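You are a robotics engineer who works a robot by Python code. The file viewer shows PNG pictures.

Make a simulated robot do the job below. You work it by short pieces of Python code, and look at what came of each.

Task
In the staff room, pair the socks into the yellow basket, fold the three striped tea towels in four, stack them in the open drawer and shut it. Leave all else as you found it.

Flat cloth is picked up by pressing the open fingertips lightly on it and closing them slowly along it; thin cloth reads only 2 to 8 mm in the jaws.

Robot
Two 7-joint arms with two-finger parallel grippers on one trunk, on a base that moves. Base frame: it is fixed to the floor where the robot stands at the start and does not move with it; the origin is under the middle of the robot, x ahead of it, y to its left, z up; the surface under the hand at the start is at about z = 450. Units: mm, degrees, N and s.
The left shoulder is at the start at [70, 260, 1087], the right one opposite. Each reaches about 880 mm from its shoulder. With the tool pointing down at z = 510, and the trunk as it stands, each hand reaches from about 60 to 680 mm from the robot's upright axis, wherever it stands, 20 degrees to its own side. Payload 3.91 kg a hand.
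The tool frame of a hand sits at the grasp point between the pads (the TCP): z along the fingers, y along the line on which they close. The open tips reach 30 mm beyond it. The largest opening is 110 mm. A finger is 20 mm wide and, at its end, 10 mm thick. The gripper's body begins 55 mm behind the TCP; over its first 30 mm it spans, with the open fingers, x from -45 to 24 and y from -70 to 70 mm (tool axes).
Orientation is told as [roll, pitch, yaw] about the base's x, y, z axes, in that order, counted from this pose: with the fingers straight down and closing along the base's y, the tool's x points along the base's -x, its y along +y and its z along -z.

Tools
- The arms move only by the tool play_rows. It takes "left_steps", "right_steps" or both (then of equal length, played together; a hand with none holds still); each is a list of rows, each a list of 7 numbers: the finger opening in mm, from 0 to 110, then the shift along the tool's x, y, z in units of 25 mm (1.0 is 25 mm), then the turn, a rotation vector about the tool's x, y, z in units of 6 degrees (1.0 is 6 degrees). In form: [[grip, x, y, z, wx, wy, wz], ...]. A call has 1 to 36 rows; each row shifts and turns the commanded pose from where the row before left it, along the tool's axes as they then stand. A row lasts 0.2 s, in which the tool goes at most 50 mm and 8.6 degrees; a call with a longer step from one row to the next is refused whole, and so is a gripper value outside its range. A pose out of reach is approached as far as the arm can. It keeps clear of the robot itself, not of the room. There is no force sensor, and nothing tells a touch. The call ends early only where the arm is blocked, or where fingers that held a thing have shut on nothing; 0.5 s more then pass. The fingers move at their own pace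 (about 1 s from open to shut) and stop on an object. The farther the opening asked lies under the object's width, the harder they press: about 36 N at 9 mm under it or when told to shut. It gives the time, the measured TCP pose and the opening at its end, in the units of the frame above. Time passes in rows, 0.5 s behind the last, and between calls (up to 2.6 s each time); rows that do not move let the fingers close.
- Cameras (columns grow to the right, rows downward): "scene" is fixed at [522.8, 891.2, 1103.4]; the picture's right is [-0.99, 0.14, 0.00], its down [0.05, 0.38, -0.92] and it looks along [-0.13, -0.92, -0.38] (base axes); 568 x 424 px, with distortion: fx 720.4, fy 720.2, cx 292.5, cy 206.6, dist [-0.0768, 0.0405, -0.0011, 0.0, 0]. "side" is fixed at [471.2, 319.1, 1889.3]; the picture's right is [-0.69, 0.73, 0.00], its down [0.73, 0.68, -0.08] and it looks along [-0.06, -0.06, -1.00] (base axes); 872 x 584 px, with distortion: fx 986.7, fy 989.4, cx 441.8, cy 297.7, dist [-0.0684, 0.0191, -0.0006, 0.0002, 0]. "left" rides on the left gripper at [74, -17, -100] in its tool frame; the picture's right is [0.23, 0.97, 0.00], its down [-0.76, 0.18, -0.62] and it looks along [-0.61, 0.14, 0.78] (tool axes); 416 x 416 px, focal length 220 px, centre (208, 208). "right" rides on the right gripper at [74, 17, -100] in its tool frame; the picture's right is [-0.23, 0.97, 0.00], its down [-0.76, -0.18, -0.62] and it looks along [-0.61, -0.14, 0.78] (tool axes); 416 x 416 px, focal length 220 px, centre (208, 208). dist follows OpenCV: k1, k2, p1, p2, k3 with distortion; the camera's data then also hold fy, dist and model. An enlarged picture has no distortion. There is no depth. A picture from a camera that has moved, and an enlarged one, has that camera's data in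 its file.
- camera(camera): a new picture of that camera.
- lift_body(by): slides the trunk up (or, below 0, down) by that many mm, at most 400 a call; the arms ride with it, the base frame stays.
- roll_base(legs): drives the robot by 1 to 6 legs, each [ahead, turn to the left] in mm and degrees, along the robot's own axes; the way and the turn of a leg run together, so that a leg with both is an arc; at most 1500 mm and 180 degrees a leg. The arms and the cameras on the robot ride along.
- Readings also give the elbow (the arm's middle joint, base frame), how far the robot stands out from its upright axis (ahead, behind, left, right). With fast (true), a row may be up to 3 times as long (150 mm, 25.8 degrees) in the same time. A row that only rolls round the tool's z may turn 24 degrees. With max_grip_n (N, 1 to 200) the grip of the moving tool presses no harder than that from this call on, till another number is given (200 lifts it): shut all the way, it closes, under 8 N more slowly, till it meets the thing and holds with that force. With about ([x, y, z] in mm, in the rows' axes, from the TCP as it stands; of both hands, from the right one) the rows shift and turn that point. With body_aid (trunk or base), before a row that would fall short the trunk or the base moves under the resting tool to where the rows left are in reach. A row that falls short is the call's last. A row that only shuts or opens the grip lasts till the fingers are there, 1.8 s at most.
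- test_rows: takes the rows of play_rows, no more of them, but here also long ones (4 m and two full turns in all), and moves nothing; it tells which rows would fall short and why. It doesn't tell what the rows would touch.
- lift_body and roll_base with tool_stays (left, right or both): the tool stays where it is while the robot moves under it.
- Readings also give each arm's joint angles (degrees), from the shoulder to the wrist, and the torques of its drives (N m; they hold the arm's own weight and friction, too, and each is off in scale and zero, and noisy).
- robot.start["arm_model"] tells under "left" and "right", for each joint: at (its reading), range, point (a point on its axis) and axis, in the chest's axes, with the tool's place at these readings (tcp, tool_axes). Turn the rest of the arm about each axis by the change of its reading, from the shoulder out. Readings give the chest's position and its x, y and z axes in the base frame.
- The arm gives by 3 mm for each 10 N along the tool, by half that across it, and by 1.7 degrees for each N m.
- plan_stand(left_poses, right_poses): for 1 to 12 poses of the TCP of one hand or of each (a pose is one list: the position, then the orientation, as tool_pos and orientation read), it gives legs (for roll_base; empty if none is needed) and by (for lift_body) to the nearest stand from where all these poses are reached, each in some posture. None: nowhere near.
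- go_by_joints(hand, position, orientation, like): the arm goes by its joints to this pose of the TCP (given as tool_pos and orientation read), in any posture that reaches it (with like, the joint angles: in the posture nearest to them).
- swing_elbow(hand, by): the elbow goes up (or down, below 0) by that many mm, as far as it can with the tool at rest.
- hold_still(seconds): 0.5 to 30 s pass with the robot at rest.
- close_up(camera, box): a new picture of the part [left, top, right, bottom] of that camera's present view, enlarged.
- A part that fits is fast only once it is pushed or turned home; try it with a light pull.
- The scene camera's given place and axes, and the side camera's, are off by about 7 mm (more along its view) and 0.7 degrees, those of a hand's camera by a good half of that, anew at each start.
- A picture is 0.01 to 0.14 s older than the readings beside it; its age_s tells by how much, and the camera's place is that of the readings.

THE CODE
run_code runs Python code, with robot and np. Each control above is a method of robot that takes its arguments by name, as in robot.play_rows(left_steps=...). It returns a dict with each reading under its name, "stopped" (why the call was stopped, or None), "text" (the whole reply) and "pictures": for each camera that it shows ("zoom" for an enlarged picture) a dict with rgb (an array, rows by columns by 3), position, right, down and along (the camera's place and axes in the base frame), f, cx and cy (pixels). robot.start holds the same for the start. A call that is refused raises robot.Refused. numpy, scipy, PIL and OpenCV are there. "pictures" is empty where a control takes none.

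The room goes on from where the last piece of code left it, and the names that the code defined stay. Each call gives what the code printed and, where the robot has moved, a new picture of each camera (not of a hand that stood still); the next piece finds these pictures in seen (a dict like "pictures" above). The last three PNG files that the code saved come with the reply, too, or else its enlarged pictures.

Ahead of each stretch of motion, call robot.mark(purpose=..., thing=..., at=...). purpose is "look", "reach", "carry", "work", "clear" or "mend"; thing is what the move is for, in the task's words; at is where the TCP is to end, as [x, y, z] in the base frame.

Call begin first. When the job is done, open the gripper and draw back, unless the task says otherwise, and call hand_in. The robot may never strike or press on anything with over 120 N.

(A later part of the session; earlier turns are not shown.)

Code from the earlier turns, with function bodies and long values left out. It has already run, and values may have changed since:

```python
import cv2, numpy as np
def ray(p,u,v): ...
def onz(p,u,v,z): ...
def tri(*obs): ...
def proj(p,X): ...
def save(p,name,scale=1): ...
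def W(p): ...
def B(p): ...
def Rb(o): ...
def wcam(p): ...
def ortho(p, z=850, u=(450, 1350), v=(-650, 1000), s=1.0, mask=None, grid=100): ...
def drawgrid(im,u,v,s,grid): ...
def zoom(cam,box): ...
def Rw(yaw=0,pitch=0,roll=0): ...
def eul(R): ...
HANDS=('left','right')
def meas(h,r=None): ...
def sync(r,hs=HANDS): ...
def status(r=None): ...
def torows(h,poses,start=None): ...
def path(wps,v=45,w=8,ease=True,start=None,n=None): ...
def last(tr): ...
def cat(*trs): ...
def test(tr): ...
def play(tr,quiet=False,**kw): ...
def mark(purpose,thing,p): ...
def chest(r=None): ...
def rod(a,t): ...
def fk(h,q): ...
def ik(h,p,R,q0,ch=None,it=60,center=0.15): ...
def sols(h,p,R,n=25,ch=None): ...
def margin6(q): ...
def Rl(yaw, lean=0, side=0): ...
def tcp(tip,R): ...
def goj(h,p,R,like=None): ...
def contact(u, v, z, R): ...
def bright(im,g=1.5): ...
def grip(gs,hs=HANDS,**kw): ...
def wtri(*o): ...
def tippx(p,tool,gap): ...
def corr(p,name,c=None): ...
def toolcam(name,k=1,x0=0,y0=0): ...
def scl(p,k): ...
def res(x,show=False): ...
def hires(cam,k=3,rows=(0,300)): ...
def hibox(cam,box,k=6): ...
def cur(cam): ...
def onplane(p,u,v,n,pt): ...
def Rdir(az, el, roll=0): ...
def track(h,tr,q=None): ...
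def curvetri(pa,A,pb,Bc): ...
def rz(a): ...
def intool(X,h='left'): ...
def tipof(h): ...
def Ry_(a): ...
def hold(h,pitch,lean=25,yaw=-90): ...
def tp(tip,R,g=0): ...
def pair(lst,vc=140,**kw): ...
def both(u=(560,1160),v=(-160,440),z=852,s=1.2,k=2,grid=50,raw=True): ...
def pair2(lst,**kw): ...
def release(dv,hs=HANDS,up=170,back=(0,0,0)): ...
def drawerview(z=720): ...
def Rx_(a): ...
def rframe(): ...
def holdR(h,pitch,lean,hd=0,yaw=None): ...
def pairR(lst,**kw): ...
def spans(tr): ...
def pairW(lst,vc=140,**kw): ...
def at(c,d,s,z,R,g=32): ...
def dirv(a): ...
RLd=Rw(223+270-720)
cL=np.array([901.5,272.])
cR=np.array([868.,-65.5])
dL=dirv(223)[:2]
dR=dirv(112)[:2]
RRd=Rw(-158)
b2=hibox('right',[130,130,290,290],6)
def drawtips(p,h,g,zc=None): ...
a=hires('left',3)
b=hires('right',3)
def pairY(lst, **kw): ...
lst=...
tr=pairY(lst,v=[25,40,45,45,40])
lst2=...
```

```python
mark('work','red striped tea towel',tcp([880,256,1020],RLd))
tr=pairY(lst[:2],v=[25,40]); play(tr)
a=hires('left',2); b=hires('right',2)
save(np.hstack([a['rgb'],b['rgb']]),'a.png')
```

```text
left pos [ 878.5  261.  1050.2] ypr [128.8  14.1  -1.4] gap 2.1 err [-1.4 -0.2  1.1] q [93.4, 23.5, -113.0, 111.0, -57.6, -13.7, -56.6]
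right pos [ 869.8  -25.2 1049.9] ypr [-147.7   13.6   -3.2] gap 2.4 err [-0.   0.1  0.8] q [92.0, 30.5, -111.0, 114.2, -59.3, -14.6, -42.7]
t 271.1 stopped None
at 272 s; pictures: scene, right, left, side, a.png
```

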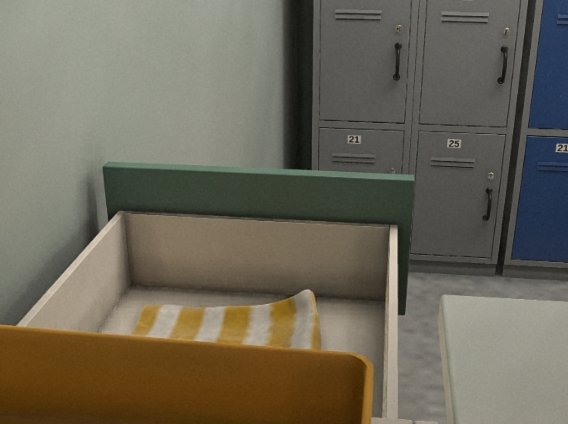

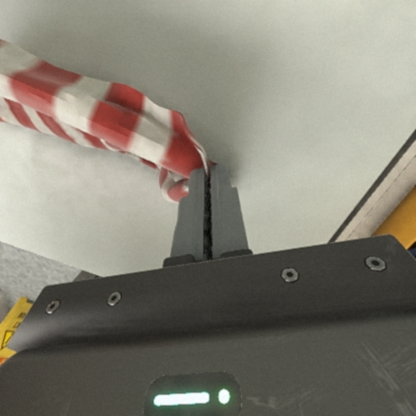

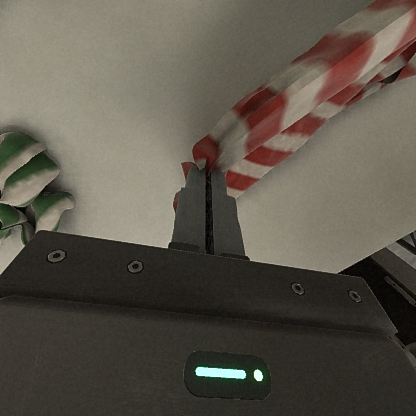

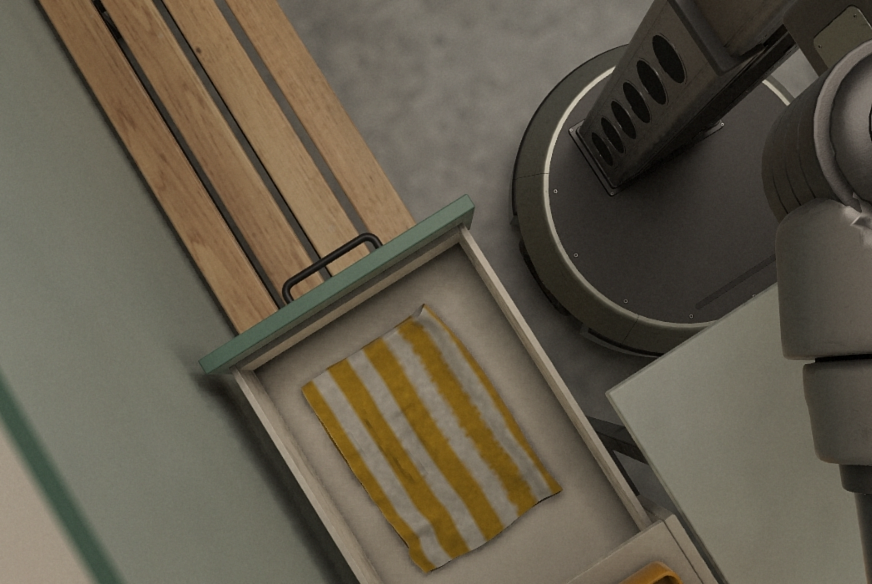

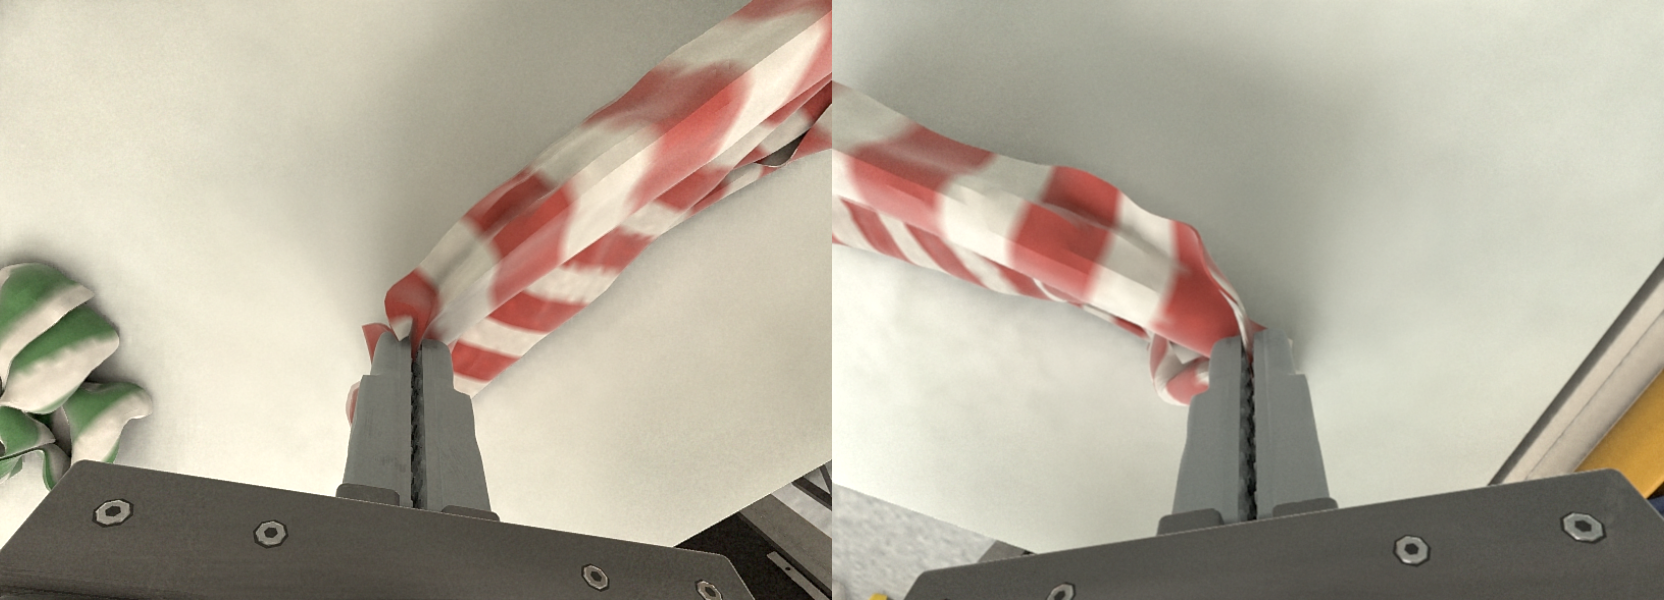

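```python
mark('work','red striped tea towel',tcp([760,280,1255],holdR('left',8,28,yaw=-240)))
up=[(915,130,1200,139,-30,20,-233,-142,0),(970,140,1380,140,-62,25,-233,-138),(1000,142,1445,140,-74,25,-233,-138)]
tr=pairY(up,v=[45,45,40])
hold_={h:[tr[h][-1]]*4 for h in HANDS}
lst2=[(975,142,1390,140,-64,25,-233,-138),(880,142,1340,140,-30,28,-236,-134),(795,142,1300,140,0,30,-240,-130),(760,142,1255,140,8,28,-240,-130)]
tr2=pairY(lst2,start=last(tr),v=[22,30,30,25])
T=cat(tr,hold_,tr2); t=test(T)
if 'every row' in t['text']:
    play(T); both(u=(660,1160),v=(-120,400),s=1.5)
```

```text
TEST n=29: every row is in reach
left pos [ 763.6  295.3 1281.6] ypr [126.   20.2  21.9] gap 2.1 err [-0.1 -0.8  0.4] q [116.7, 46.9, -97.3, 133.3, -54.7, 27.2, -48.5]
right pos [ 764.4  -11.8 1282.3] ypr [-135.7   16.1  -24.8] gap 2.4 err [0.7 0.3 1.1] q [114.6, 45.7, -94.3, 132.7, -56.5, 27.0, -38.1]
t 278.0 stopped None
at 279 s; pictures: scene, right, left, side, a.png, b.png
```

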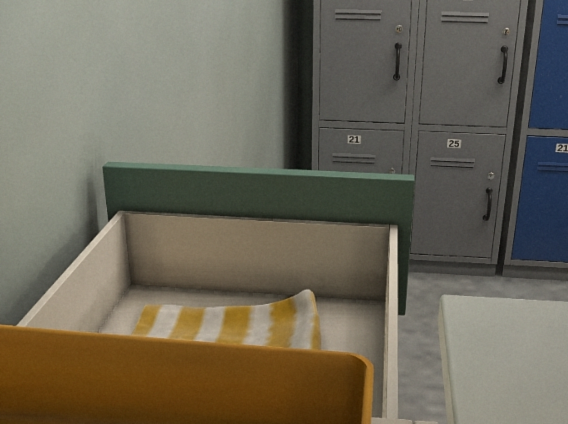

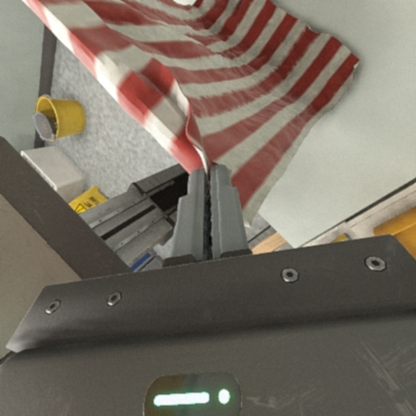

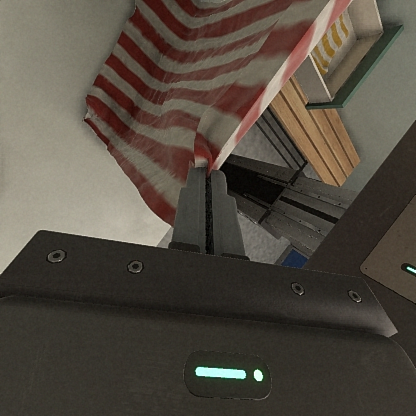

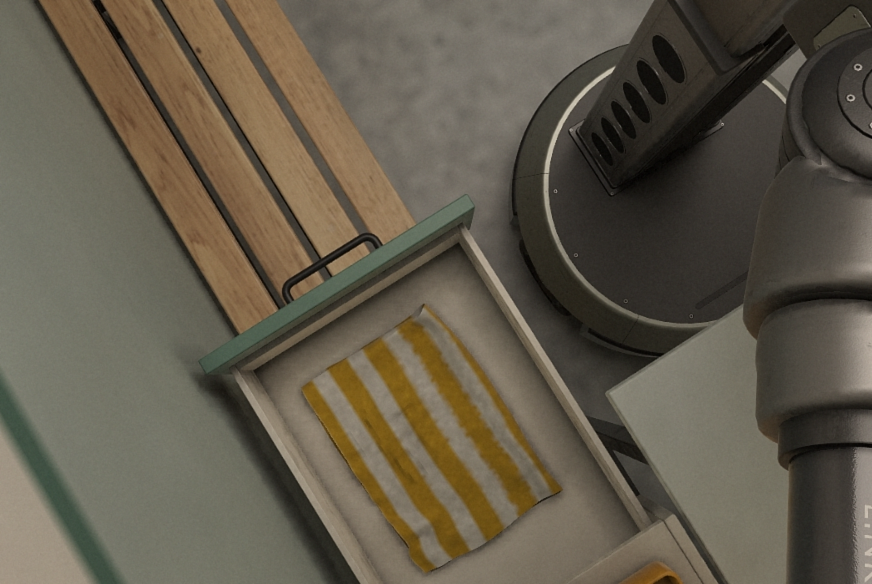

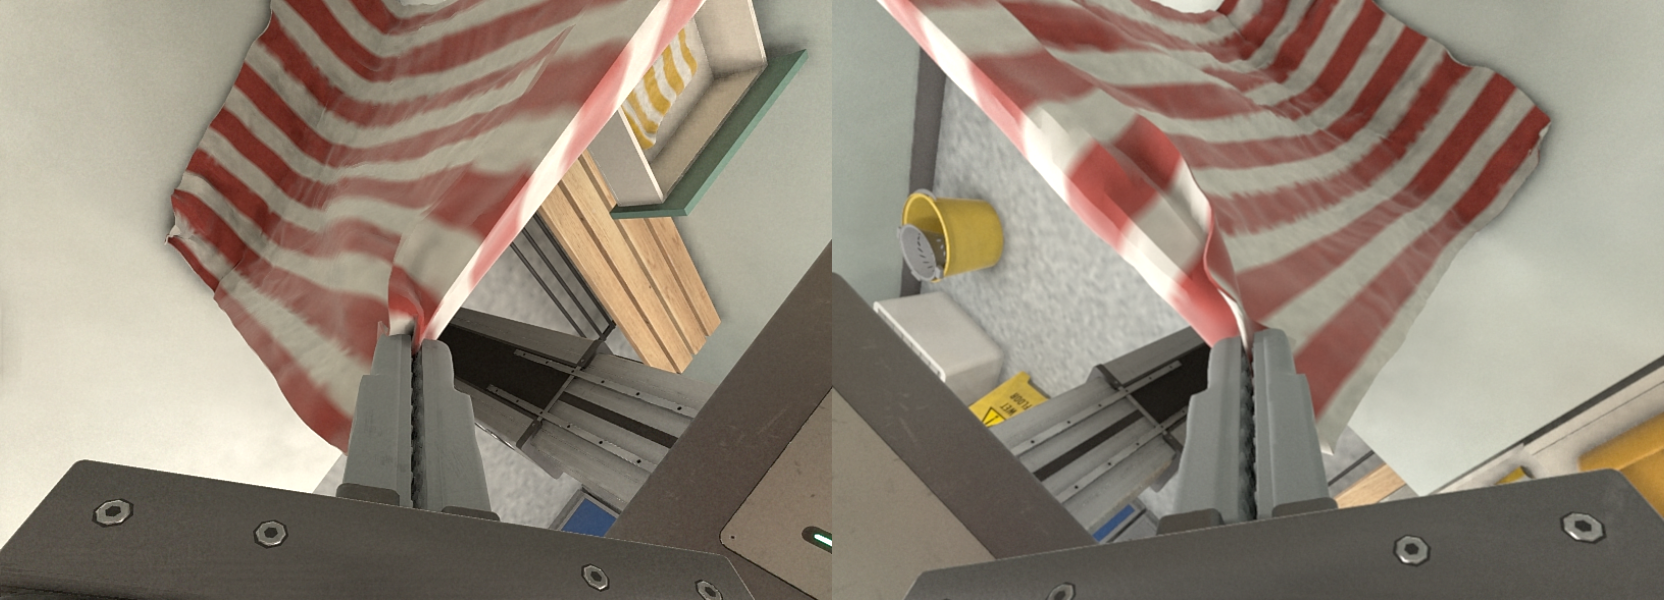

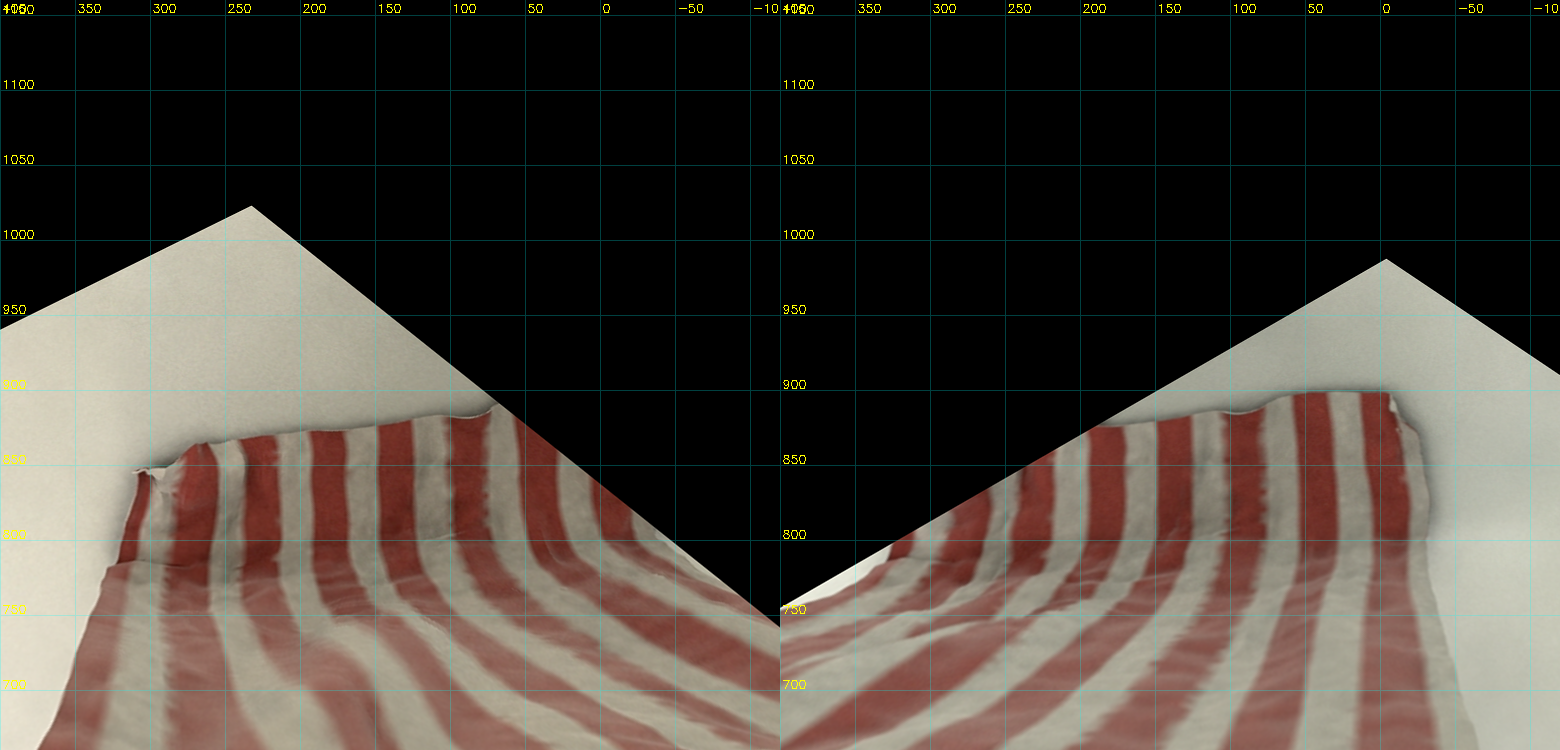

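```python
a2=hibox('left',[60,60,150,160],6); b2=hibox('right',[300,10,390,110],6)
save(np.hstack([a2['rgb'],b2['rgb']]),'a.png',1.5)
```

```text
at 279 s; pictures: a.png
```

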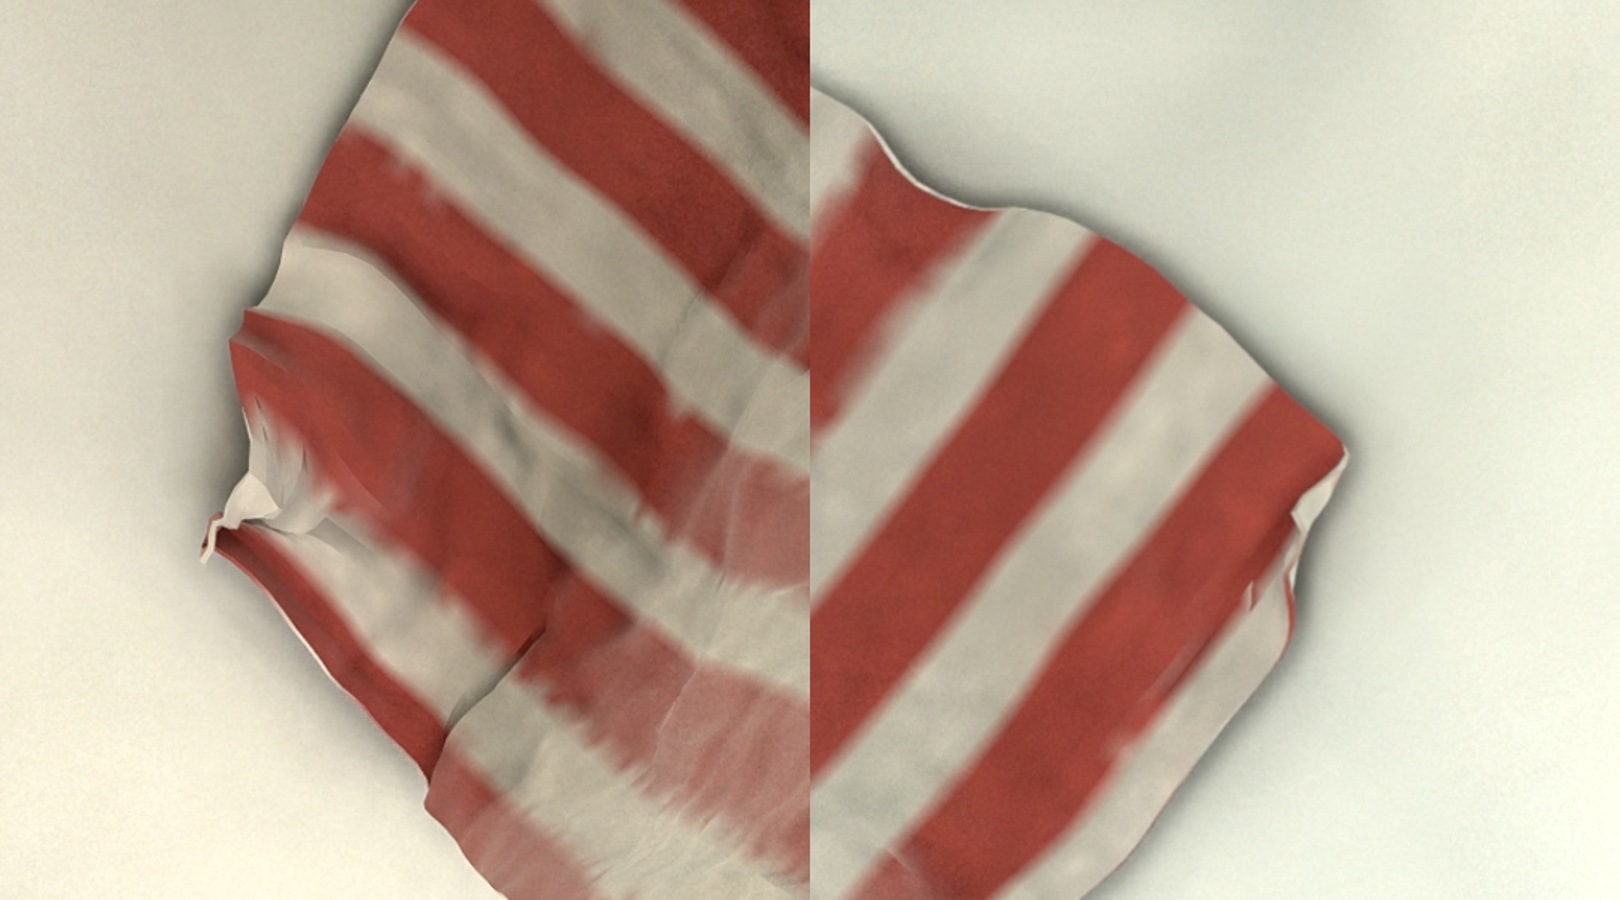

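```python
for Umin in (630,645,660):
    l3=[(705,144,1200,140,15,30,-240,-130,-3),(Umin,146,1105,140,22,28,-240,-130,-8),(Umin+25,147,1068,140,14,26,-238,-132,-12),(765,148,1000,139,0,22,-234,-136,-17)]
    tr=pairY(l3,v=[25,25,22,25]); t=test(tr)
    if 'every row' in t['text']: break
print(Umin,spans(tr))
```

```text
TEST n=17: left hand would fall short: row 5, 6, 7, 8 (row 5: joint 4 at its end (1 is at the shoulder); short by 5.0 mm and 0.0 degrees; another posture of the arm reaches the last pose; with body_aid the robot looks for a place from which the rows are in reach)
right hand would fall short: row 7 (row 7: joint 3, 4 at its end (1 is at the shoulder); short by 13.0 mm and 1.0 degrees; another posture of the arm reaches the last pose; with body_aid the robot looks for a place from which the rows are in reach)
TEST n=16: left hand would fall short: row 6, 7 (row 6: joint 3, 4 at its end (1 is at the shoulder); short by 18.0 mm and 1.0 degrees; another posture of the arm reaches the last pose; with body_aid the robot looks for a place from which the rows are in reach)
TEST n=15: every row is in reach
660 [280, 280, 280, 280, 280, 281, 281, 281, 281, 281, 281, 281, 281, 280, 280]
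at 279 s; pictures: scene, side
```

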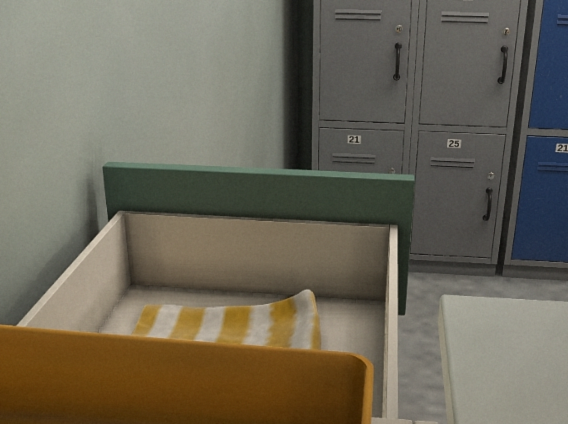

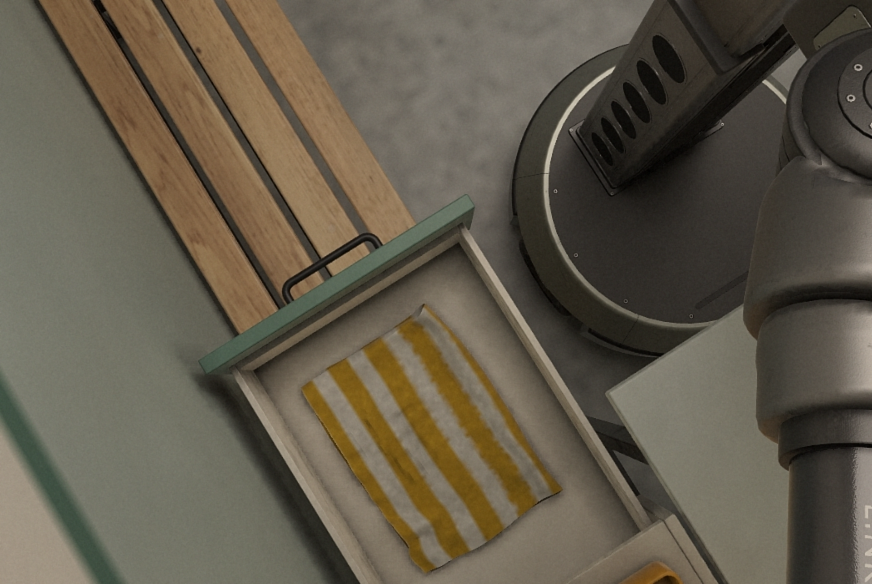

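```python
mark('work','red striped tea towel',tr['left'][-1][0])
play(tr); both(u=(540,1040),v=(-120,400),s=1.5)
```

```text
left pos [ 748.6  297.2 1028.6] ypr [128.4  18.   13.5] gap 2.1 err [ 0.6 -1.1  0.8] q [91.6, 37.7, -123.3, 130.9, -40.1, -17.6, -62.9]
right pos [ 782.6   -1.7 1029.2] ypr [-138.4   15.3  -16.3] gap 2.4 err [0.6 0.6 1.4] q [84.2, 37.0, -108.8, 123.9, -50.9, -13.2, -54.5]
t 283.0 stopped None
at 284 s; pictures: scene, right, left, side, a.png, b.png
```

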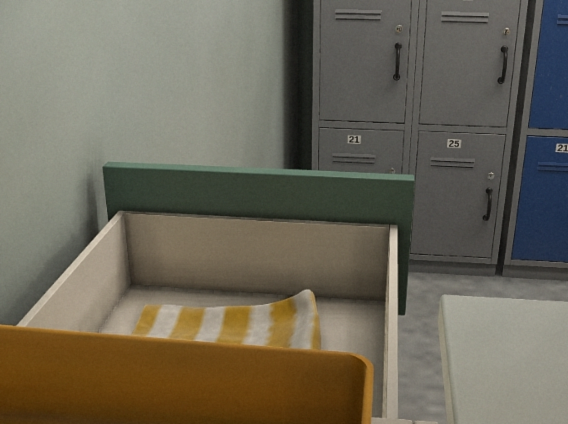

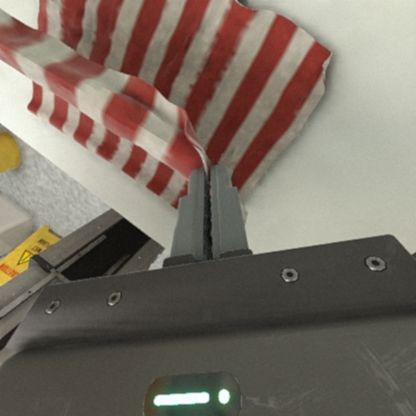

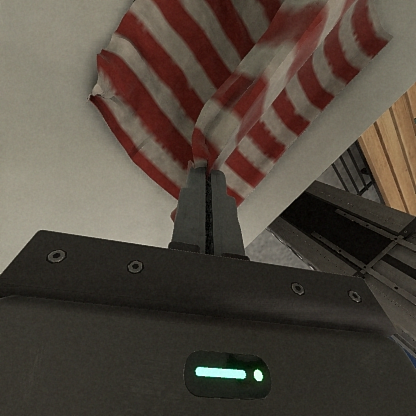

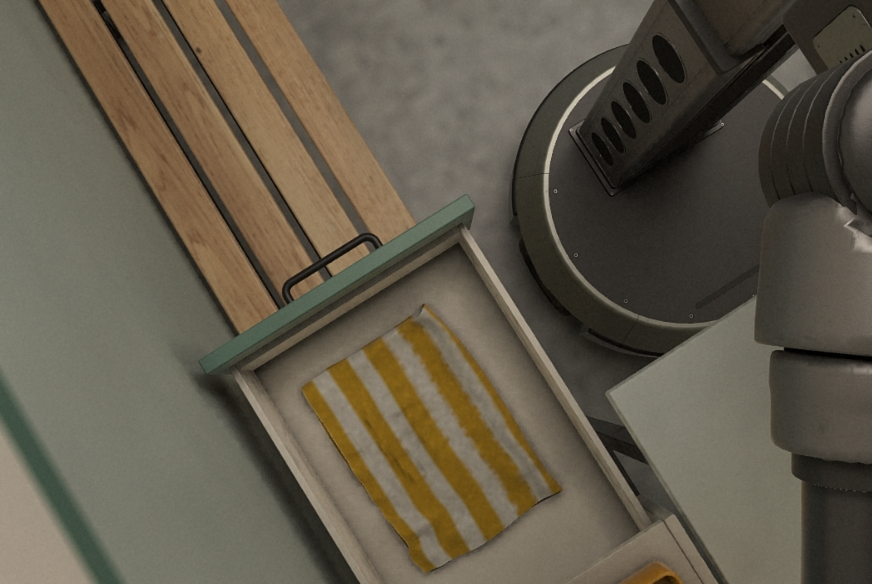

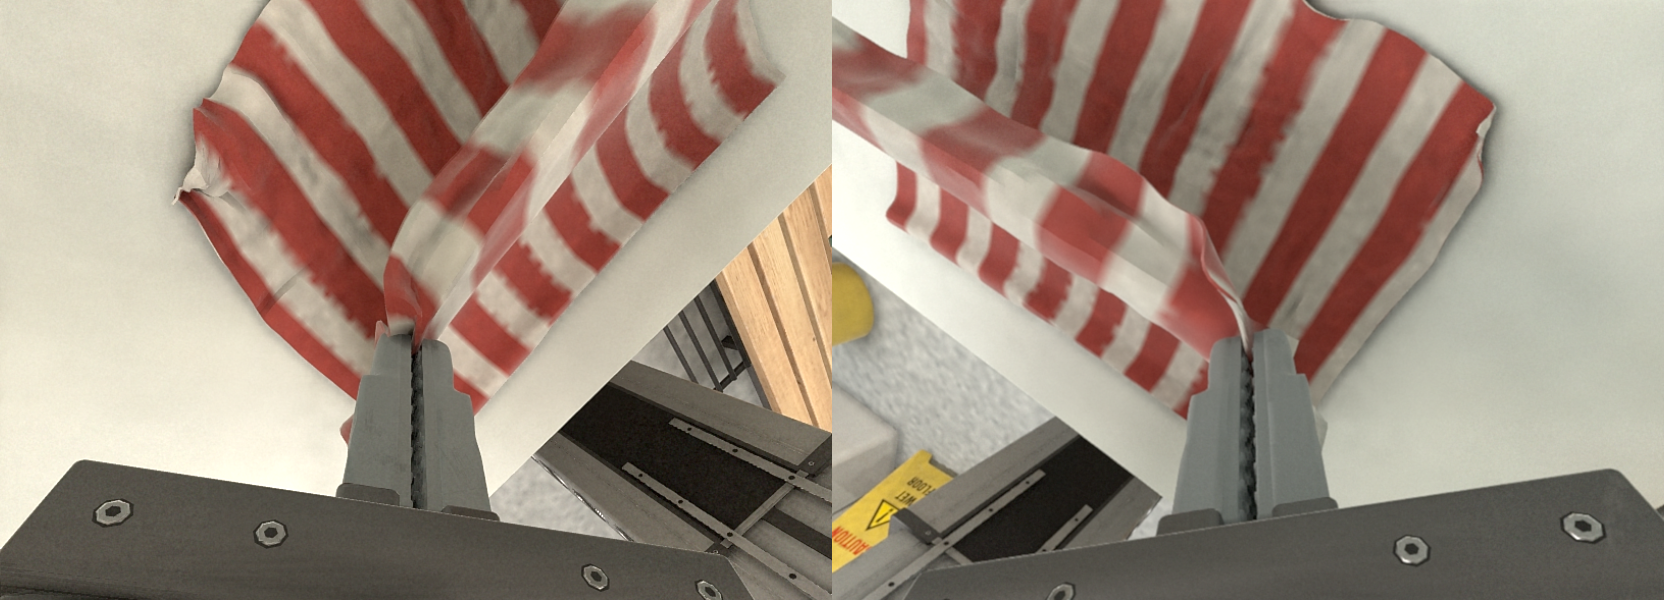

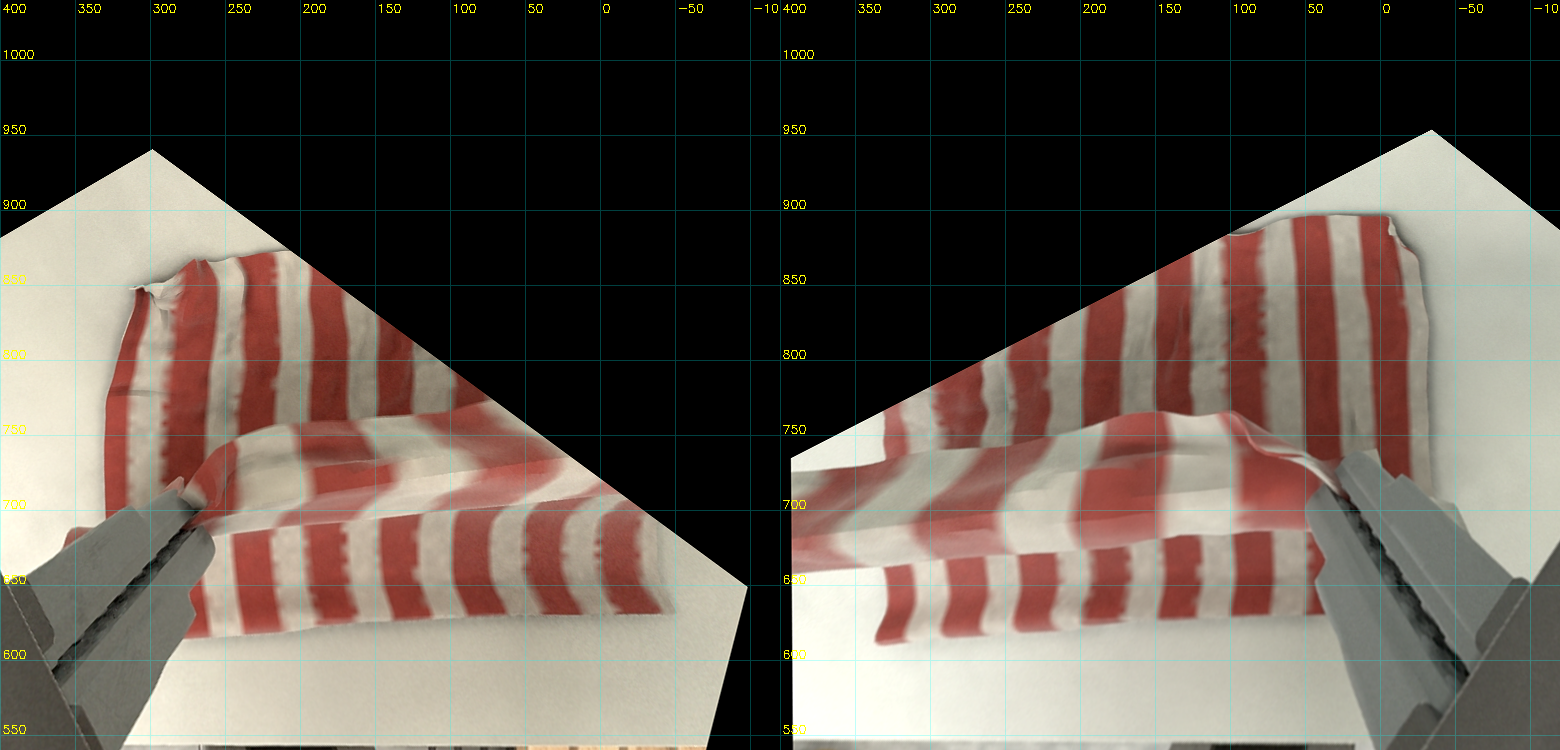

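```python
l4=[(815,149,955,139,-8,16,-230,-140,-19),(851,149,892,138,-12,10,-224,-146,-20)]
tr=pairY(l4,v=[22,18]); t=test(tr); print(spans(tr))
if 'every row' in t['text']:
    mark('work','red striped tea towel',tr['left'][-1][0])
    play(tr); both(u=(640,960),v=(-80,380),s=1.7,z=870)
```

```text
TEST n=8: every row is in reach
[280, 280, 280, 280, 280, 280, 279, 279]
left pos [825.7 292.1 921.8] ypr [134.8  15.6  -1.3] gap 2.1 err [ 0.9 -0.1  0.9] q [80.7, 25.2, -125.8, 110.1, -40.7, -30.4, -59.9]
right pos [864.8   6.7 921.5] ypr [-145.2   15.9   -1.7] gap 2.4 err [-0.   0.9  0.6] q [74.5, 24.9, -112.3, 101.0, -49.0, -27.2, -56.8]
t 285.7 stopped None
at 286 s; pictures: scene, right, left, side, a.png, b.png
```

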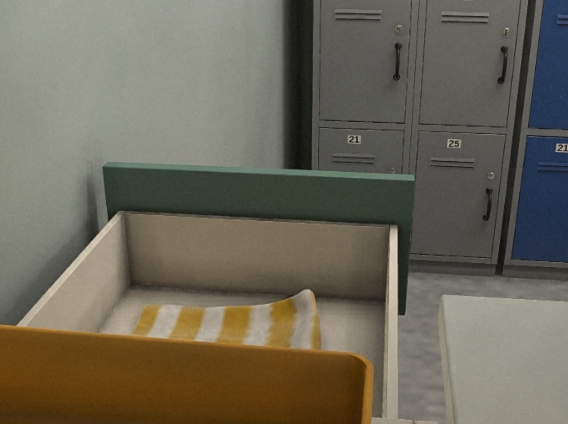

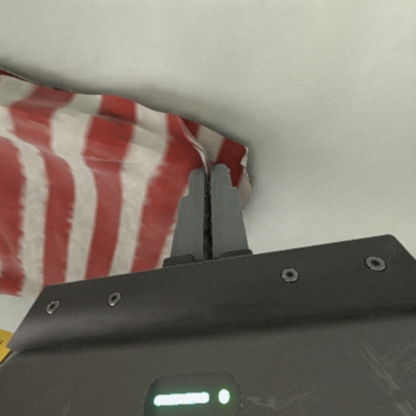

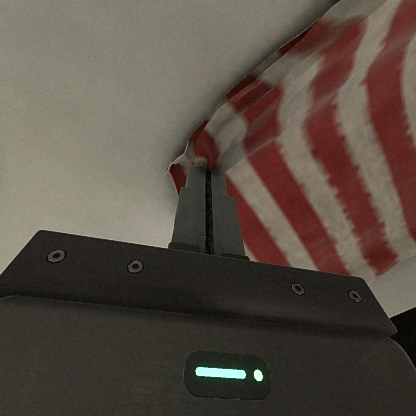

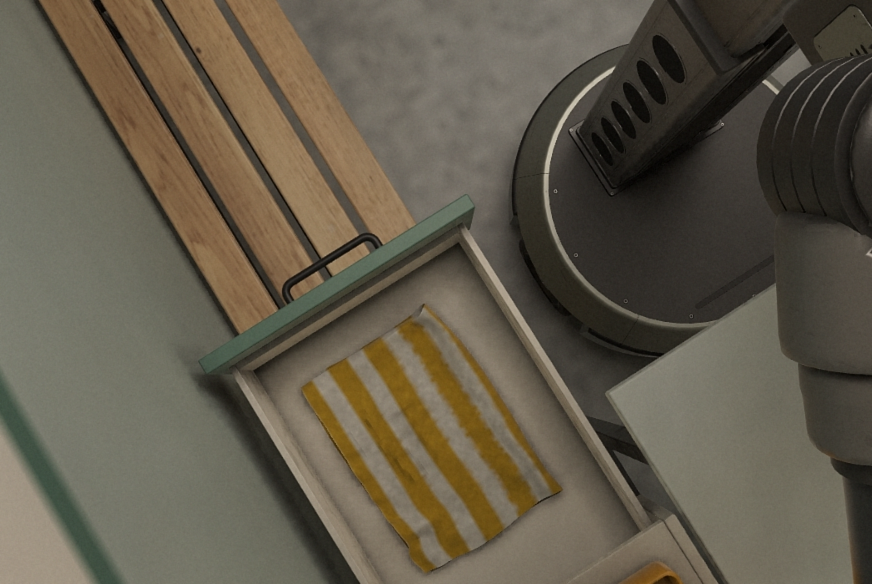

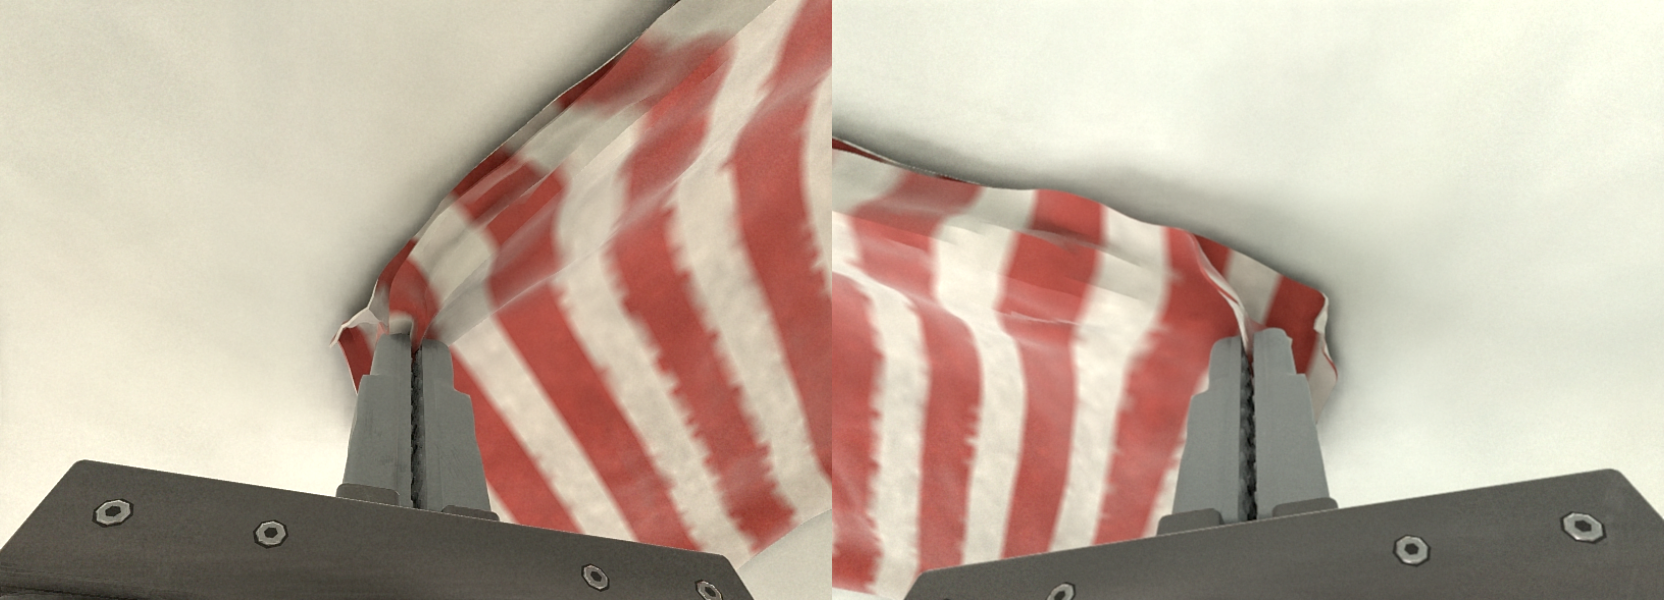

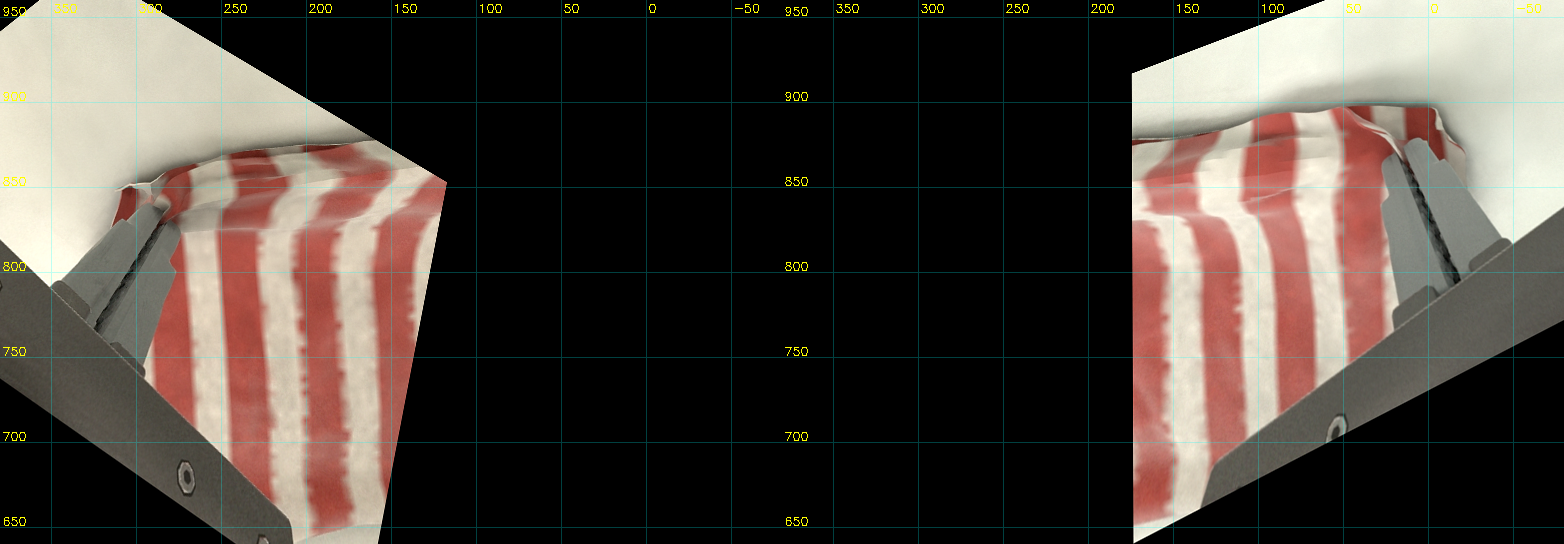

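```python
l5=[(852,149,874,138,-8,8,-224,-146,-20),(852,149,860,138,-5,6,-224,-146,-20)]
tr=pairY(l5,v=[12,8])
dv={'left':np.array([10,30,0.]),'right':np.array([6,-30,0.])}
rel={h:[(tr[h][-1][0]+dv[h]*f+[0,0,dz],tr[h][-1][1],g) for f,dz,g in ((0.03,0,14),(0.15,0,26),(0.45,0,30),(0.8,1,30),(1.05,3,30))] for h in HANDS}
RF=Rl(-178,0); RN=Rl(-178,-9)
up=path({'left':[(rel['left'][-1][0]+[3,8,55],None,30),tp([880,230,1040],Rl(-185,-8),40)],'right':[(rel['right'][-1][0]+[2,-8,55],None,30),tp([760,30,1040],Rl(-172,-9),40)]},v=[22,42],start=last(rel))
T=cat(tr,rel,up); t=test(T)
if 'every row' in t['text']:
    mark('work','red striped tea towel',tr['left'][-1][0]); play(cat(tr,rel),quiet=True)
    mark('clear','red striped tea towel',up['left'][-1][0]); play(up); both(u=(560,960),v=(-80,380),s=1.7,z=855)
```

```text
TEST n=19: every row is in reach
left pos [ 875.8  230.6 1070.4] ypr [175.2   8.    0.3] gap 40.2 err [0.  0.3 0.7] q [96.4, 12.7, -110.8, 106.6, -69.2, -7.4, -1.7]
right pos [ 755.5   29.3 1070. ] ypr [-171.9    9.2    0. ] gap 39.5 err [ 0.2 -0.1  0.4] q [99.0, 9.3, -115.5, 133.7, -69.9, -18.1, 22.9]
t 291.1 stopped None
at 291 s; pictures: scene, right, left, side, a.png, b.png
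```

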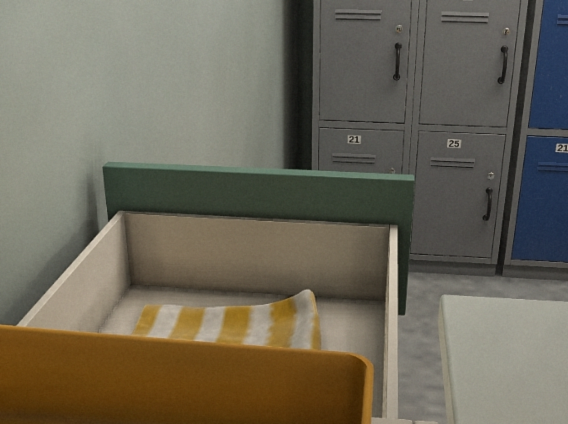

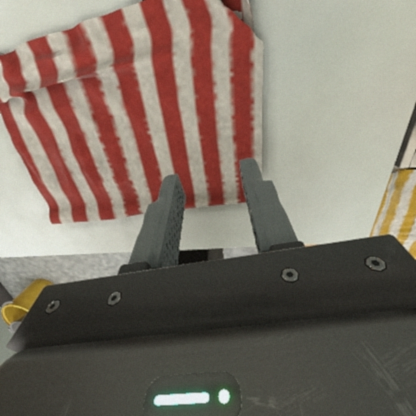

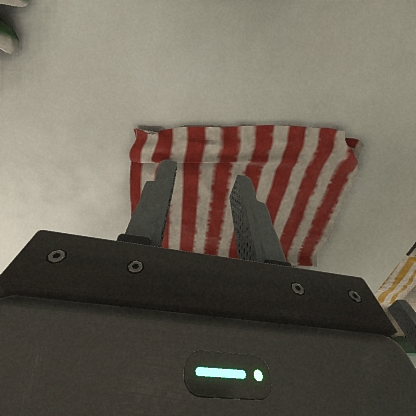

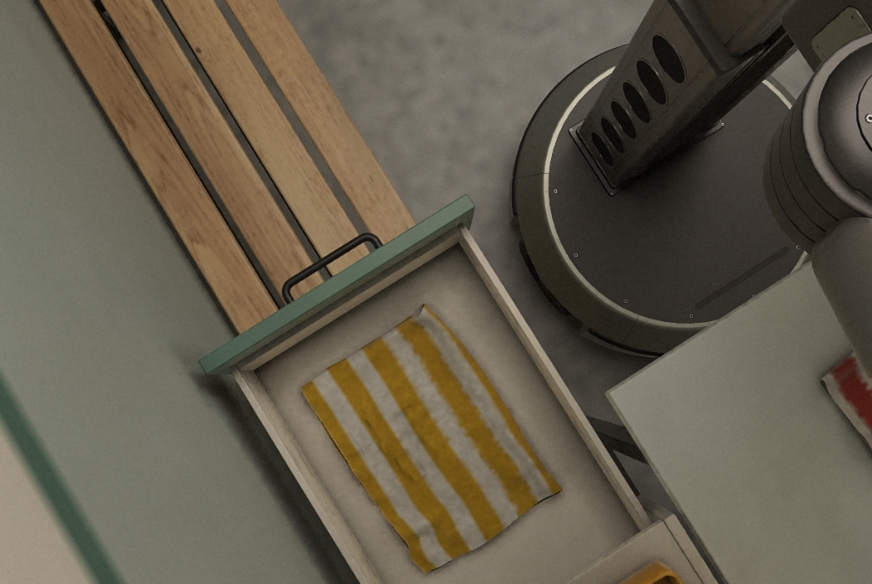

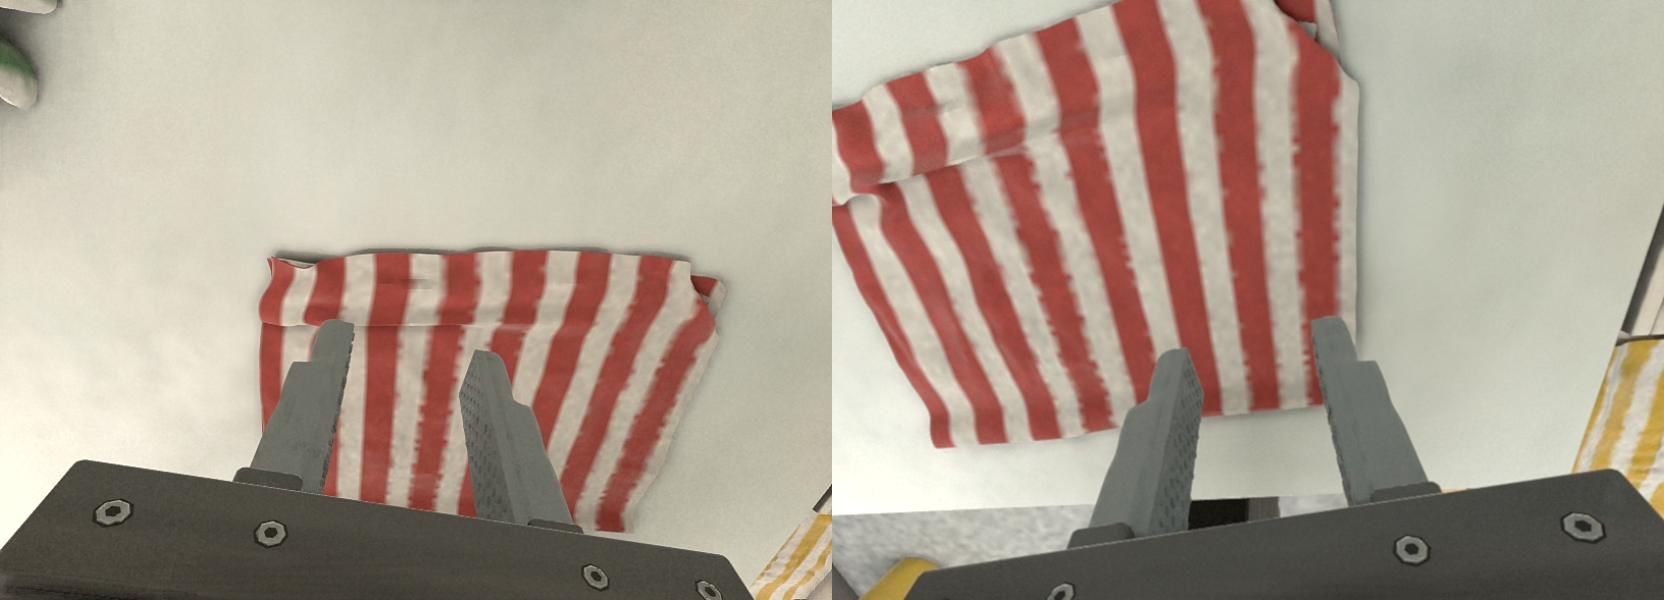

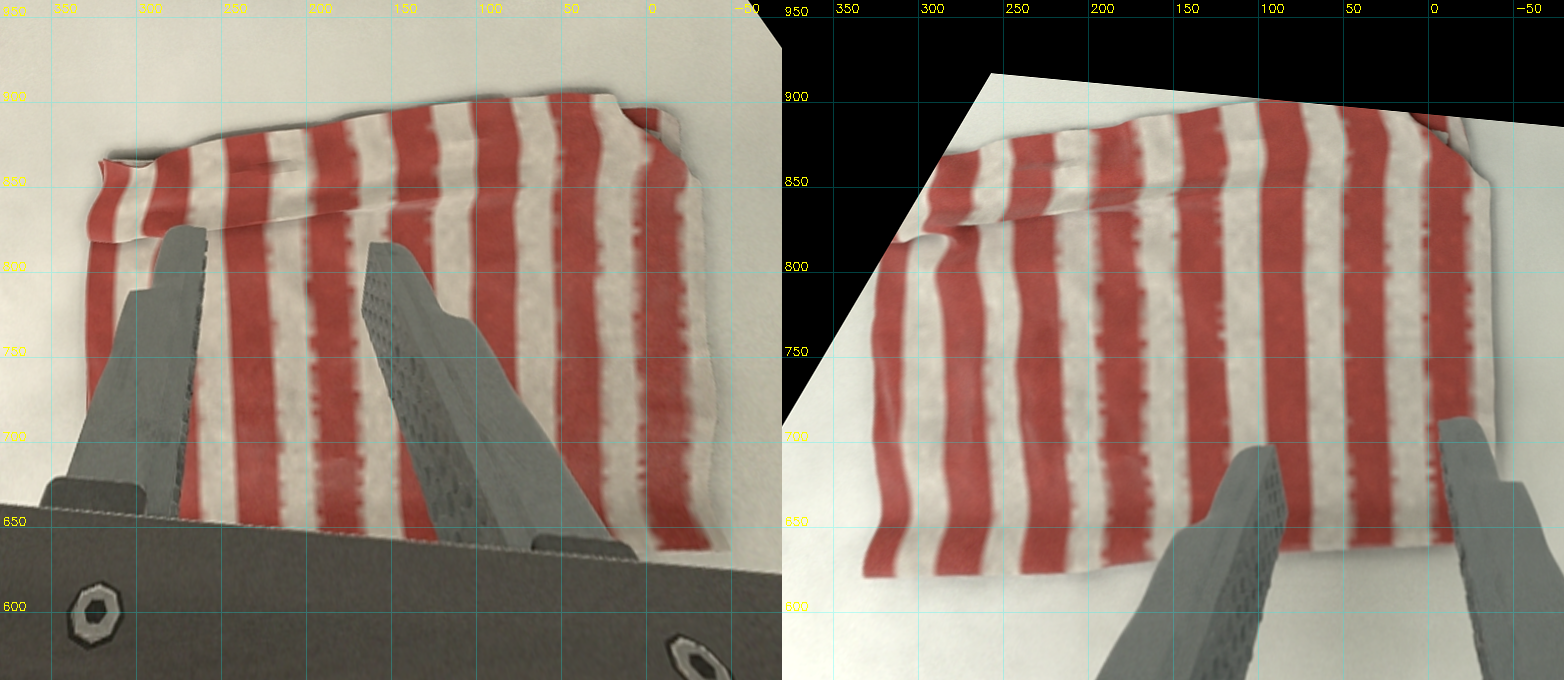

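```python
a2=hibox('left',[310,115,390,195],6); b2=hibox('right',[190,0,280,80],6); c2=hibox('left',[115,110,195,190],6)
save(np.hstack([a2['rgb'],b2['rgb'],c2['rgb']]),'a.png',1.2)
save(np.hstack([ortho(a2,z=856,u=(820,920),v=(-50,60),s=6,grid=10),ortho(b2,z=856,u=(820,920),v=(-50,60),s=6,grid=10)]),'b.png')
```

```text
at 291 s; pictures: a.png, b.png
```

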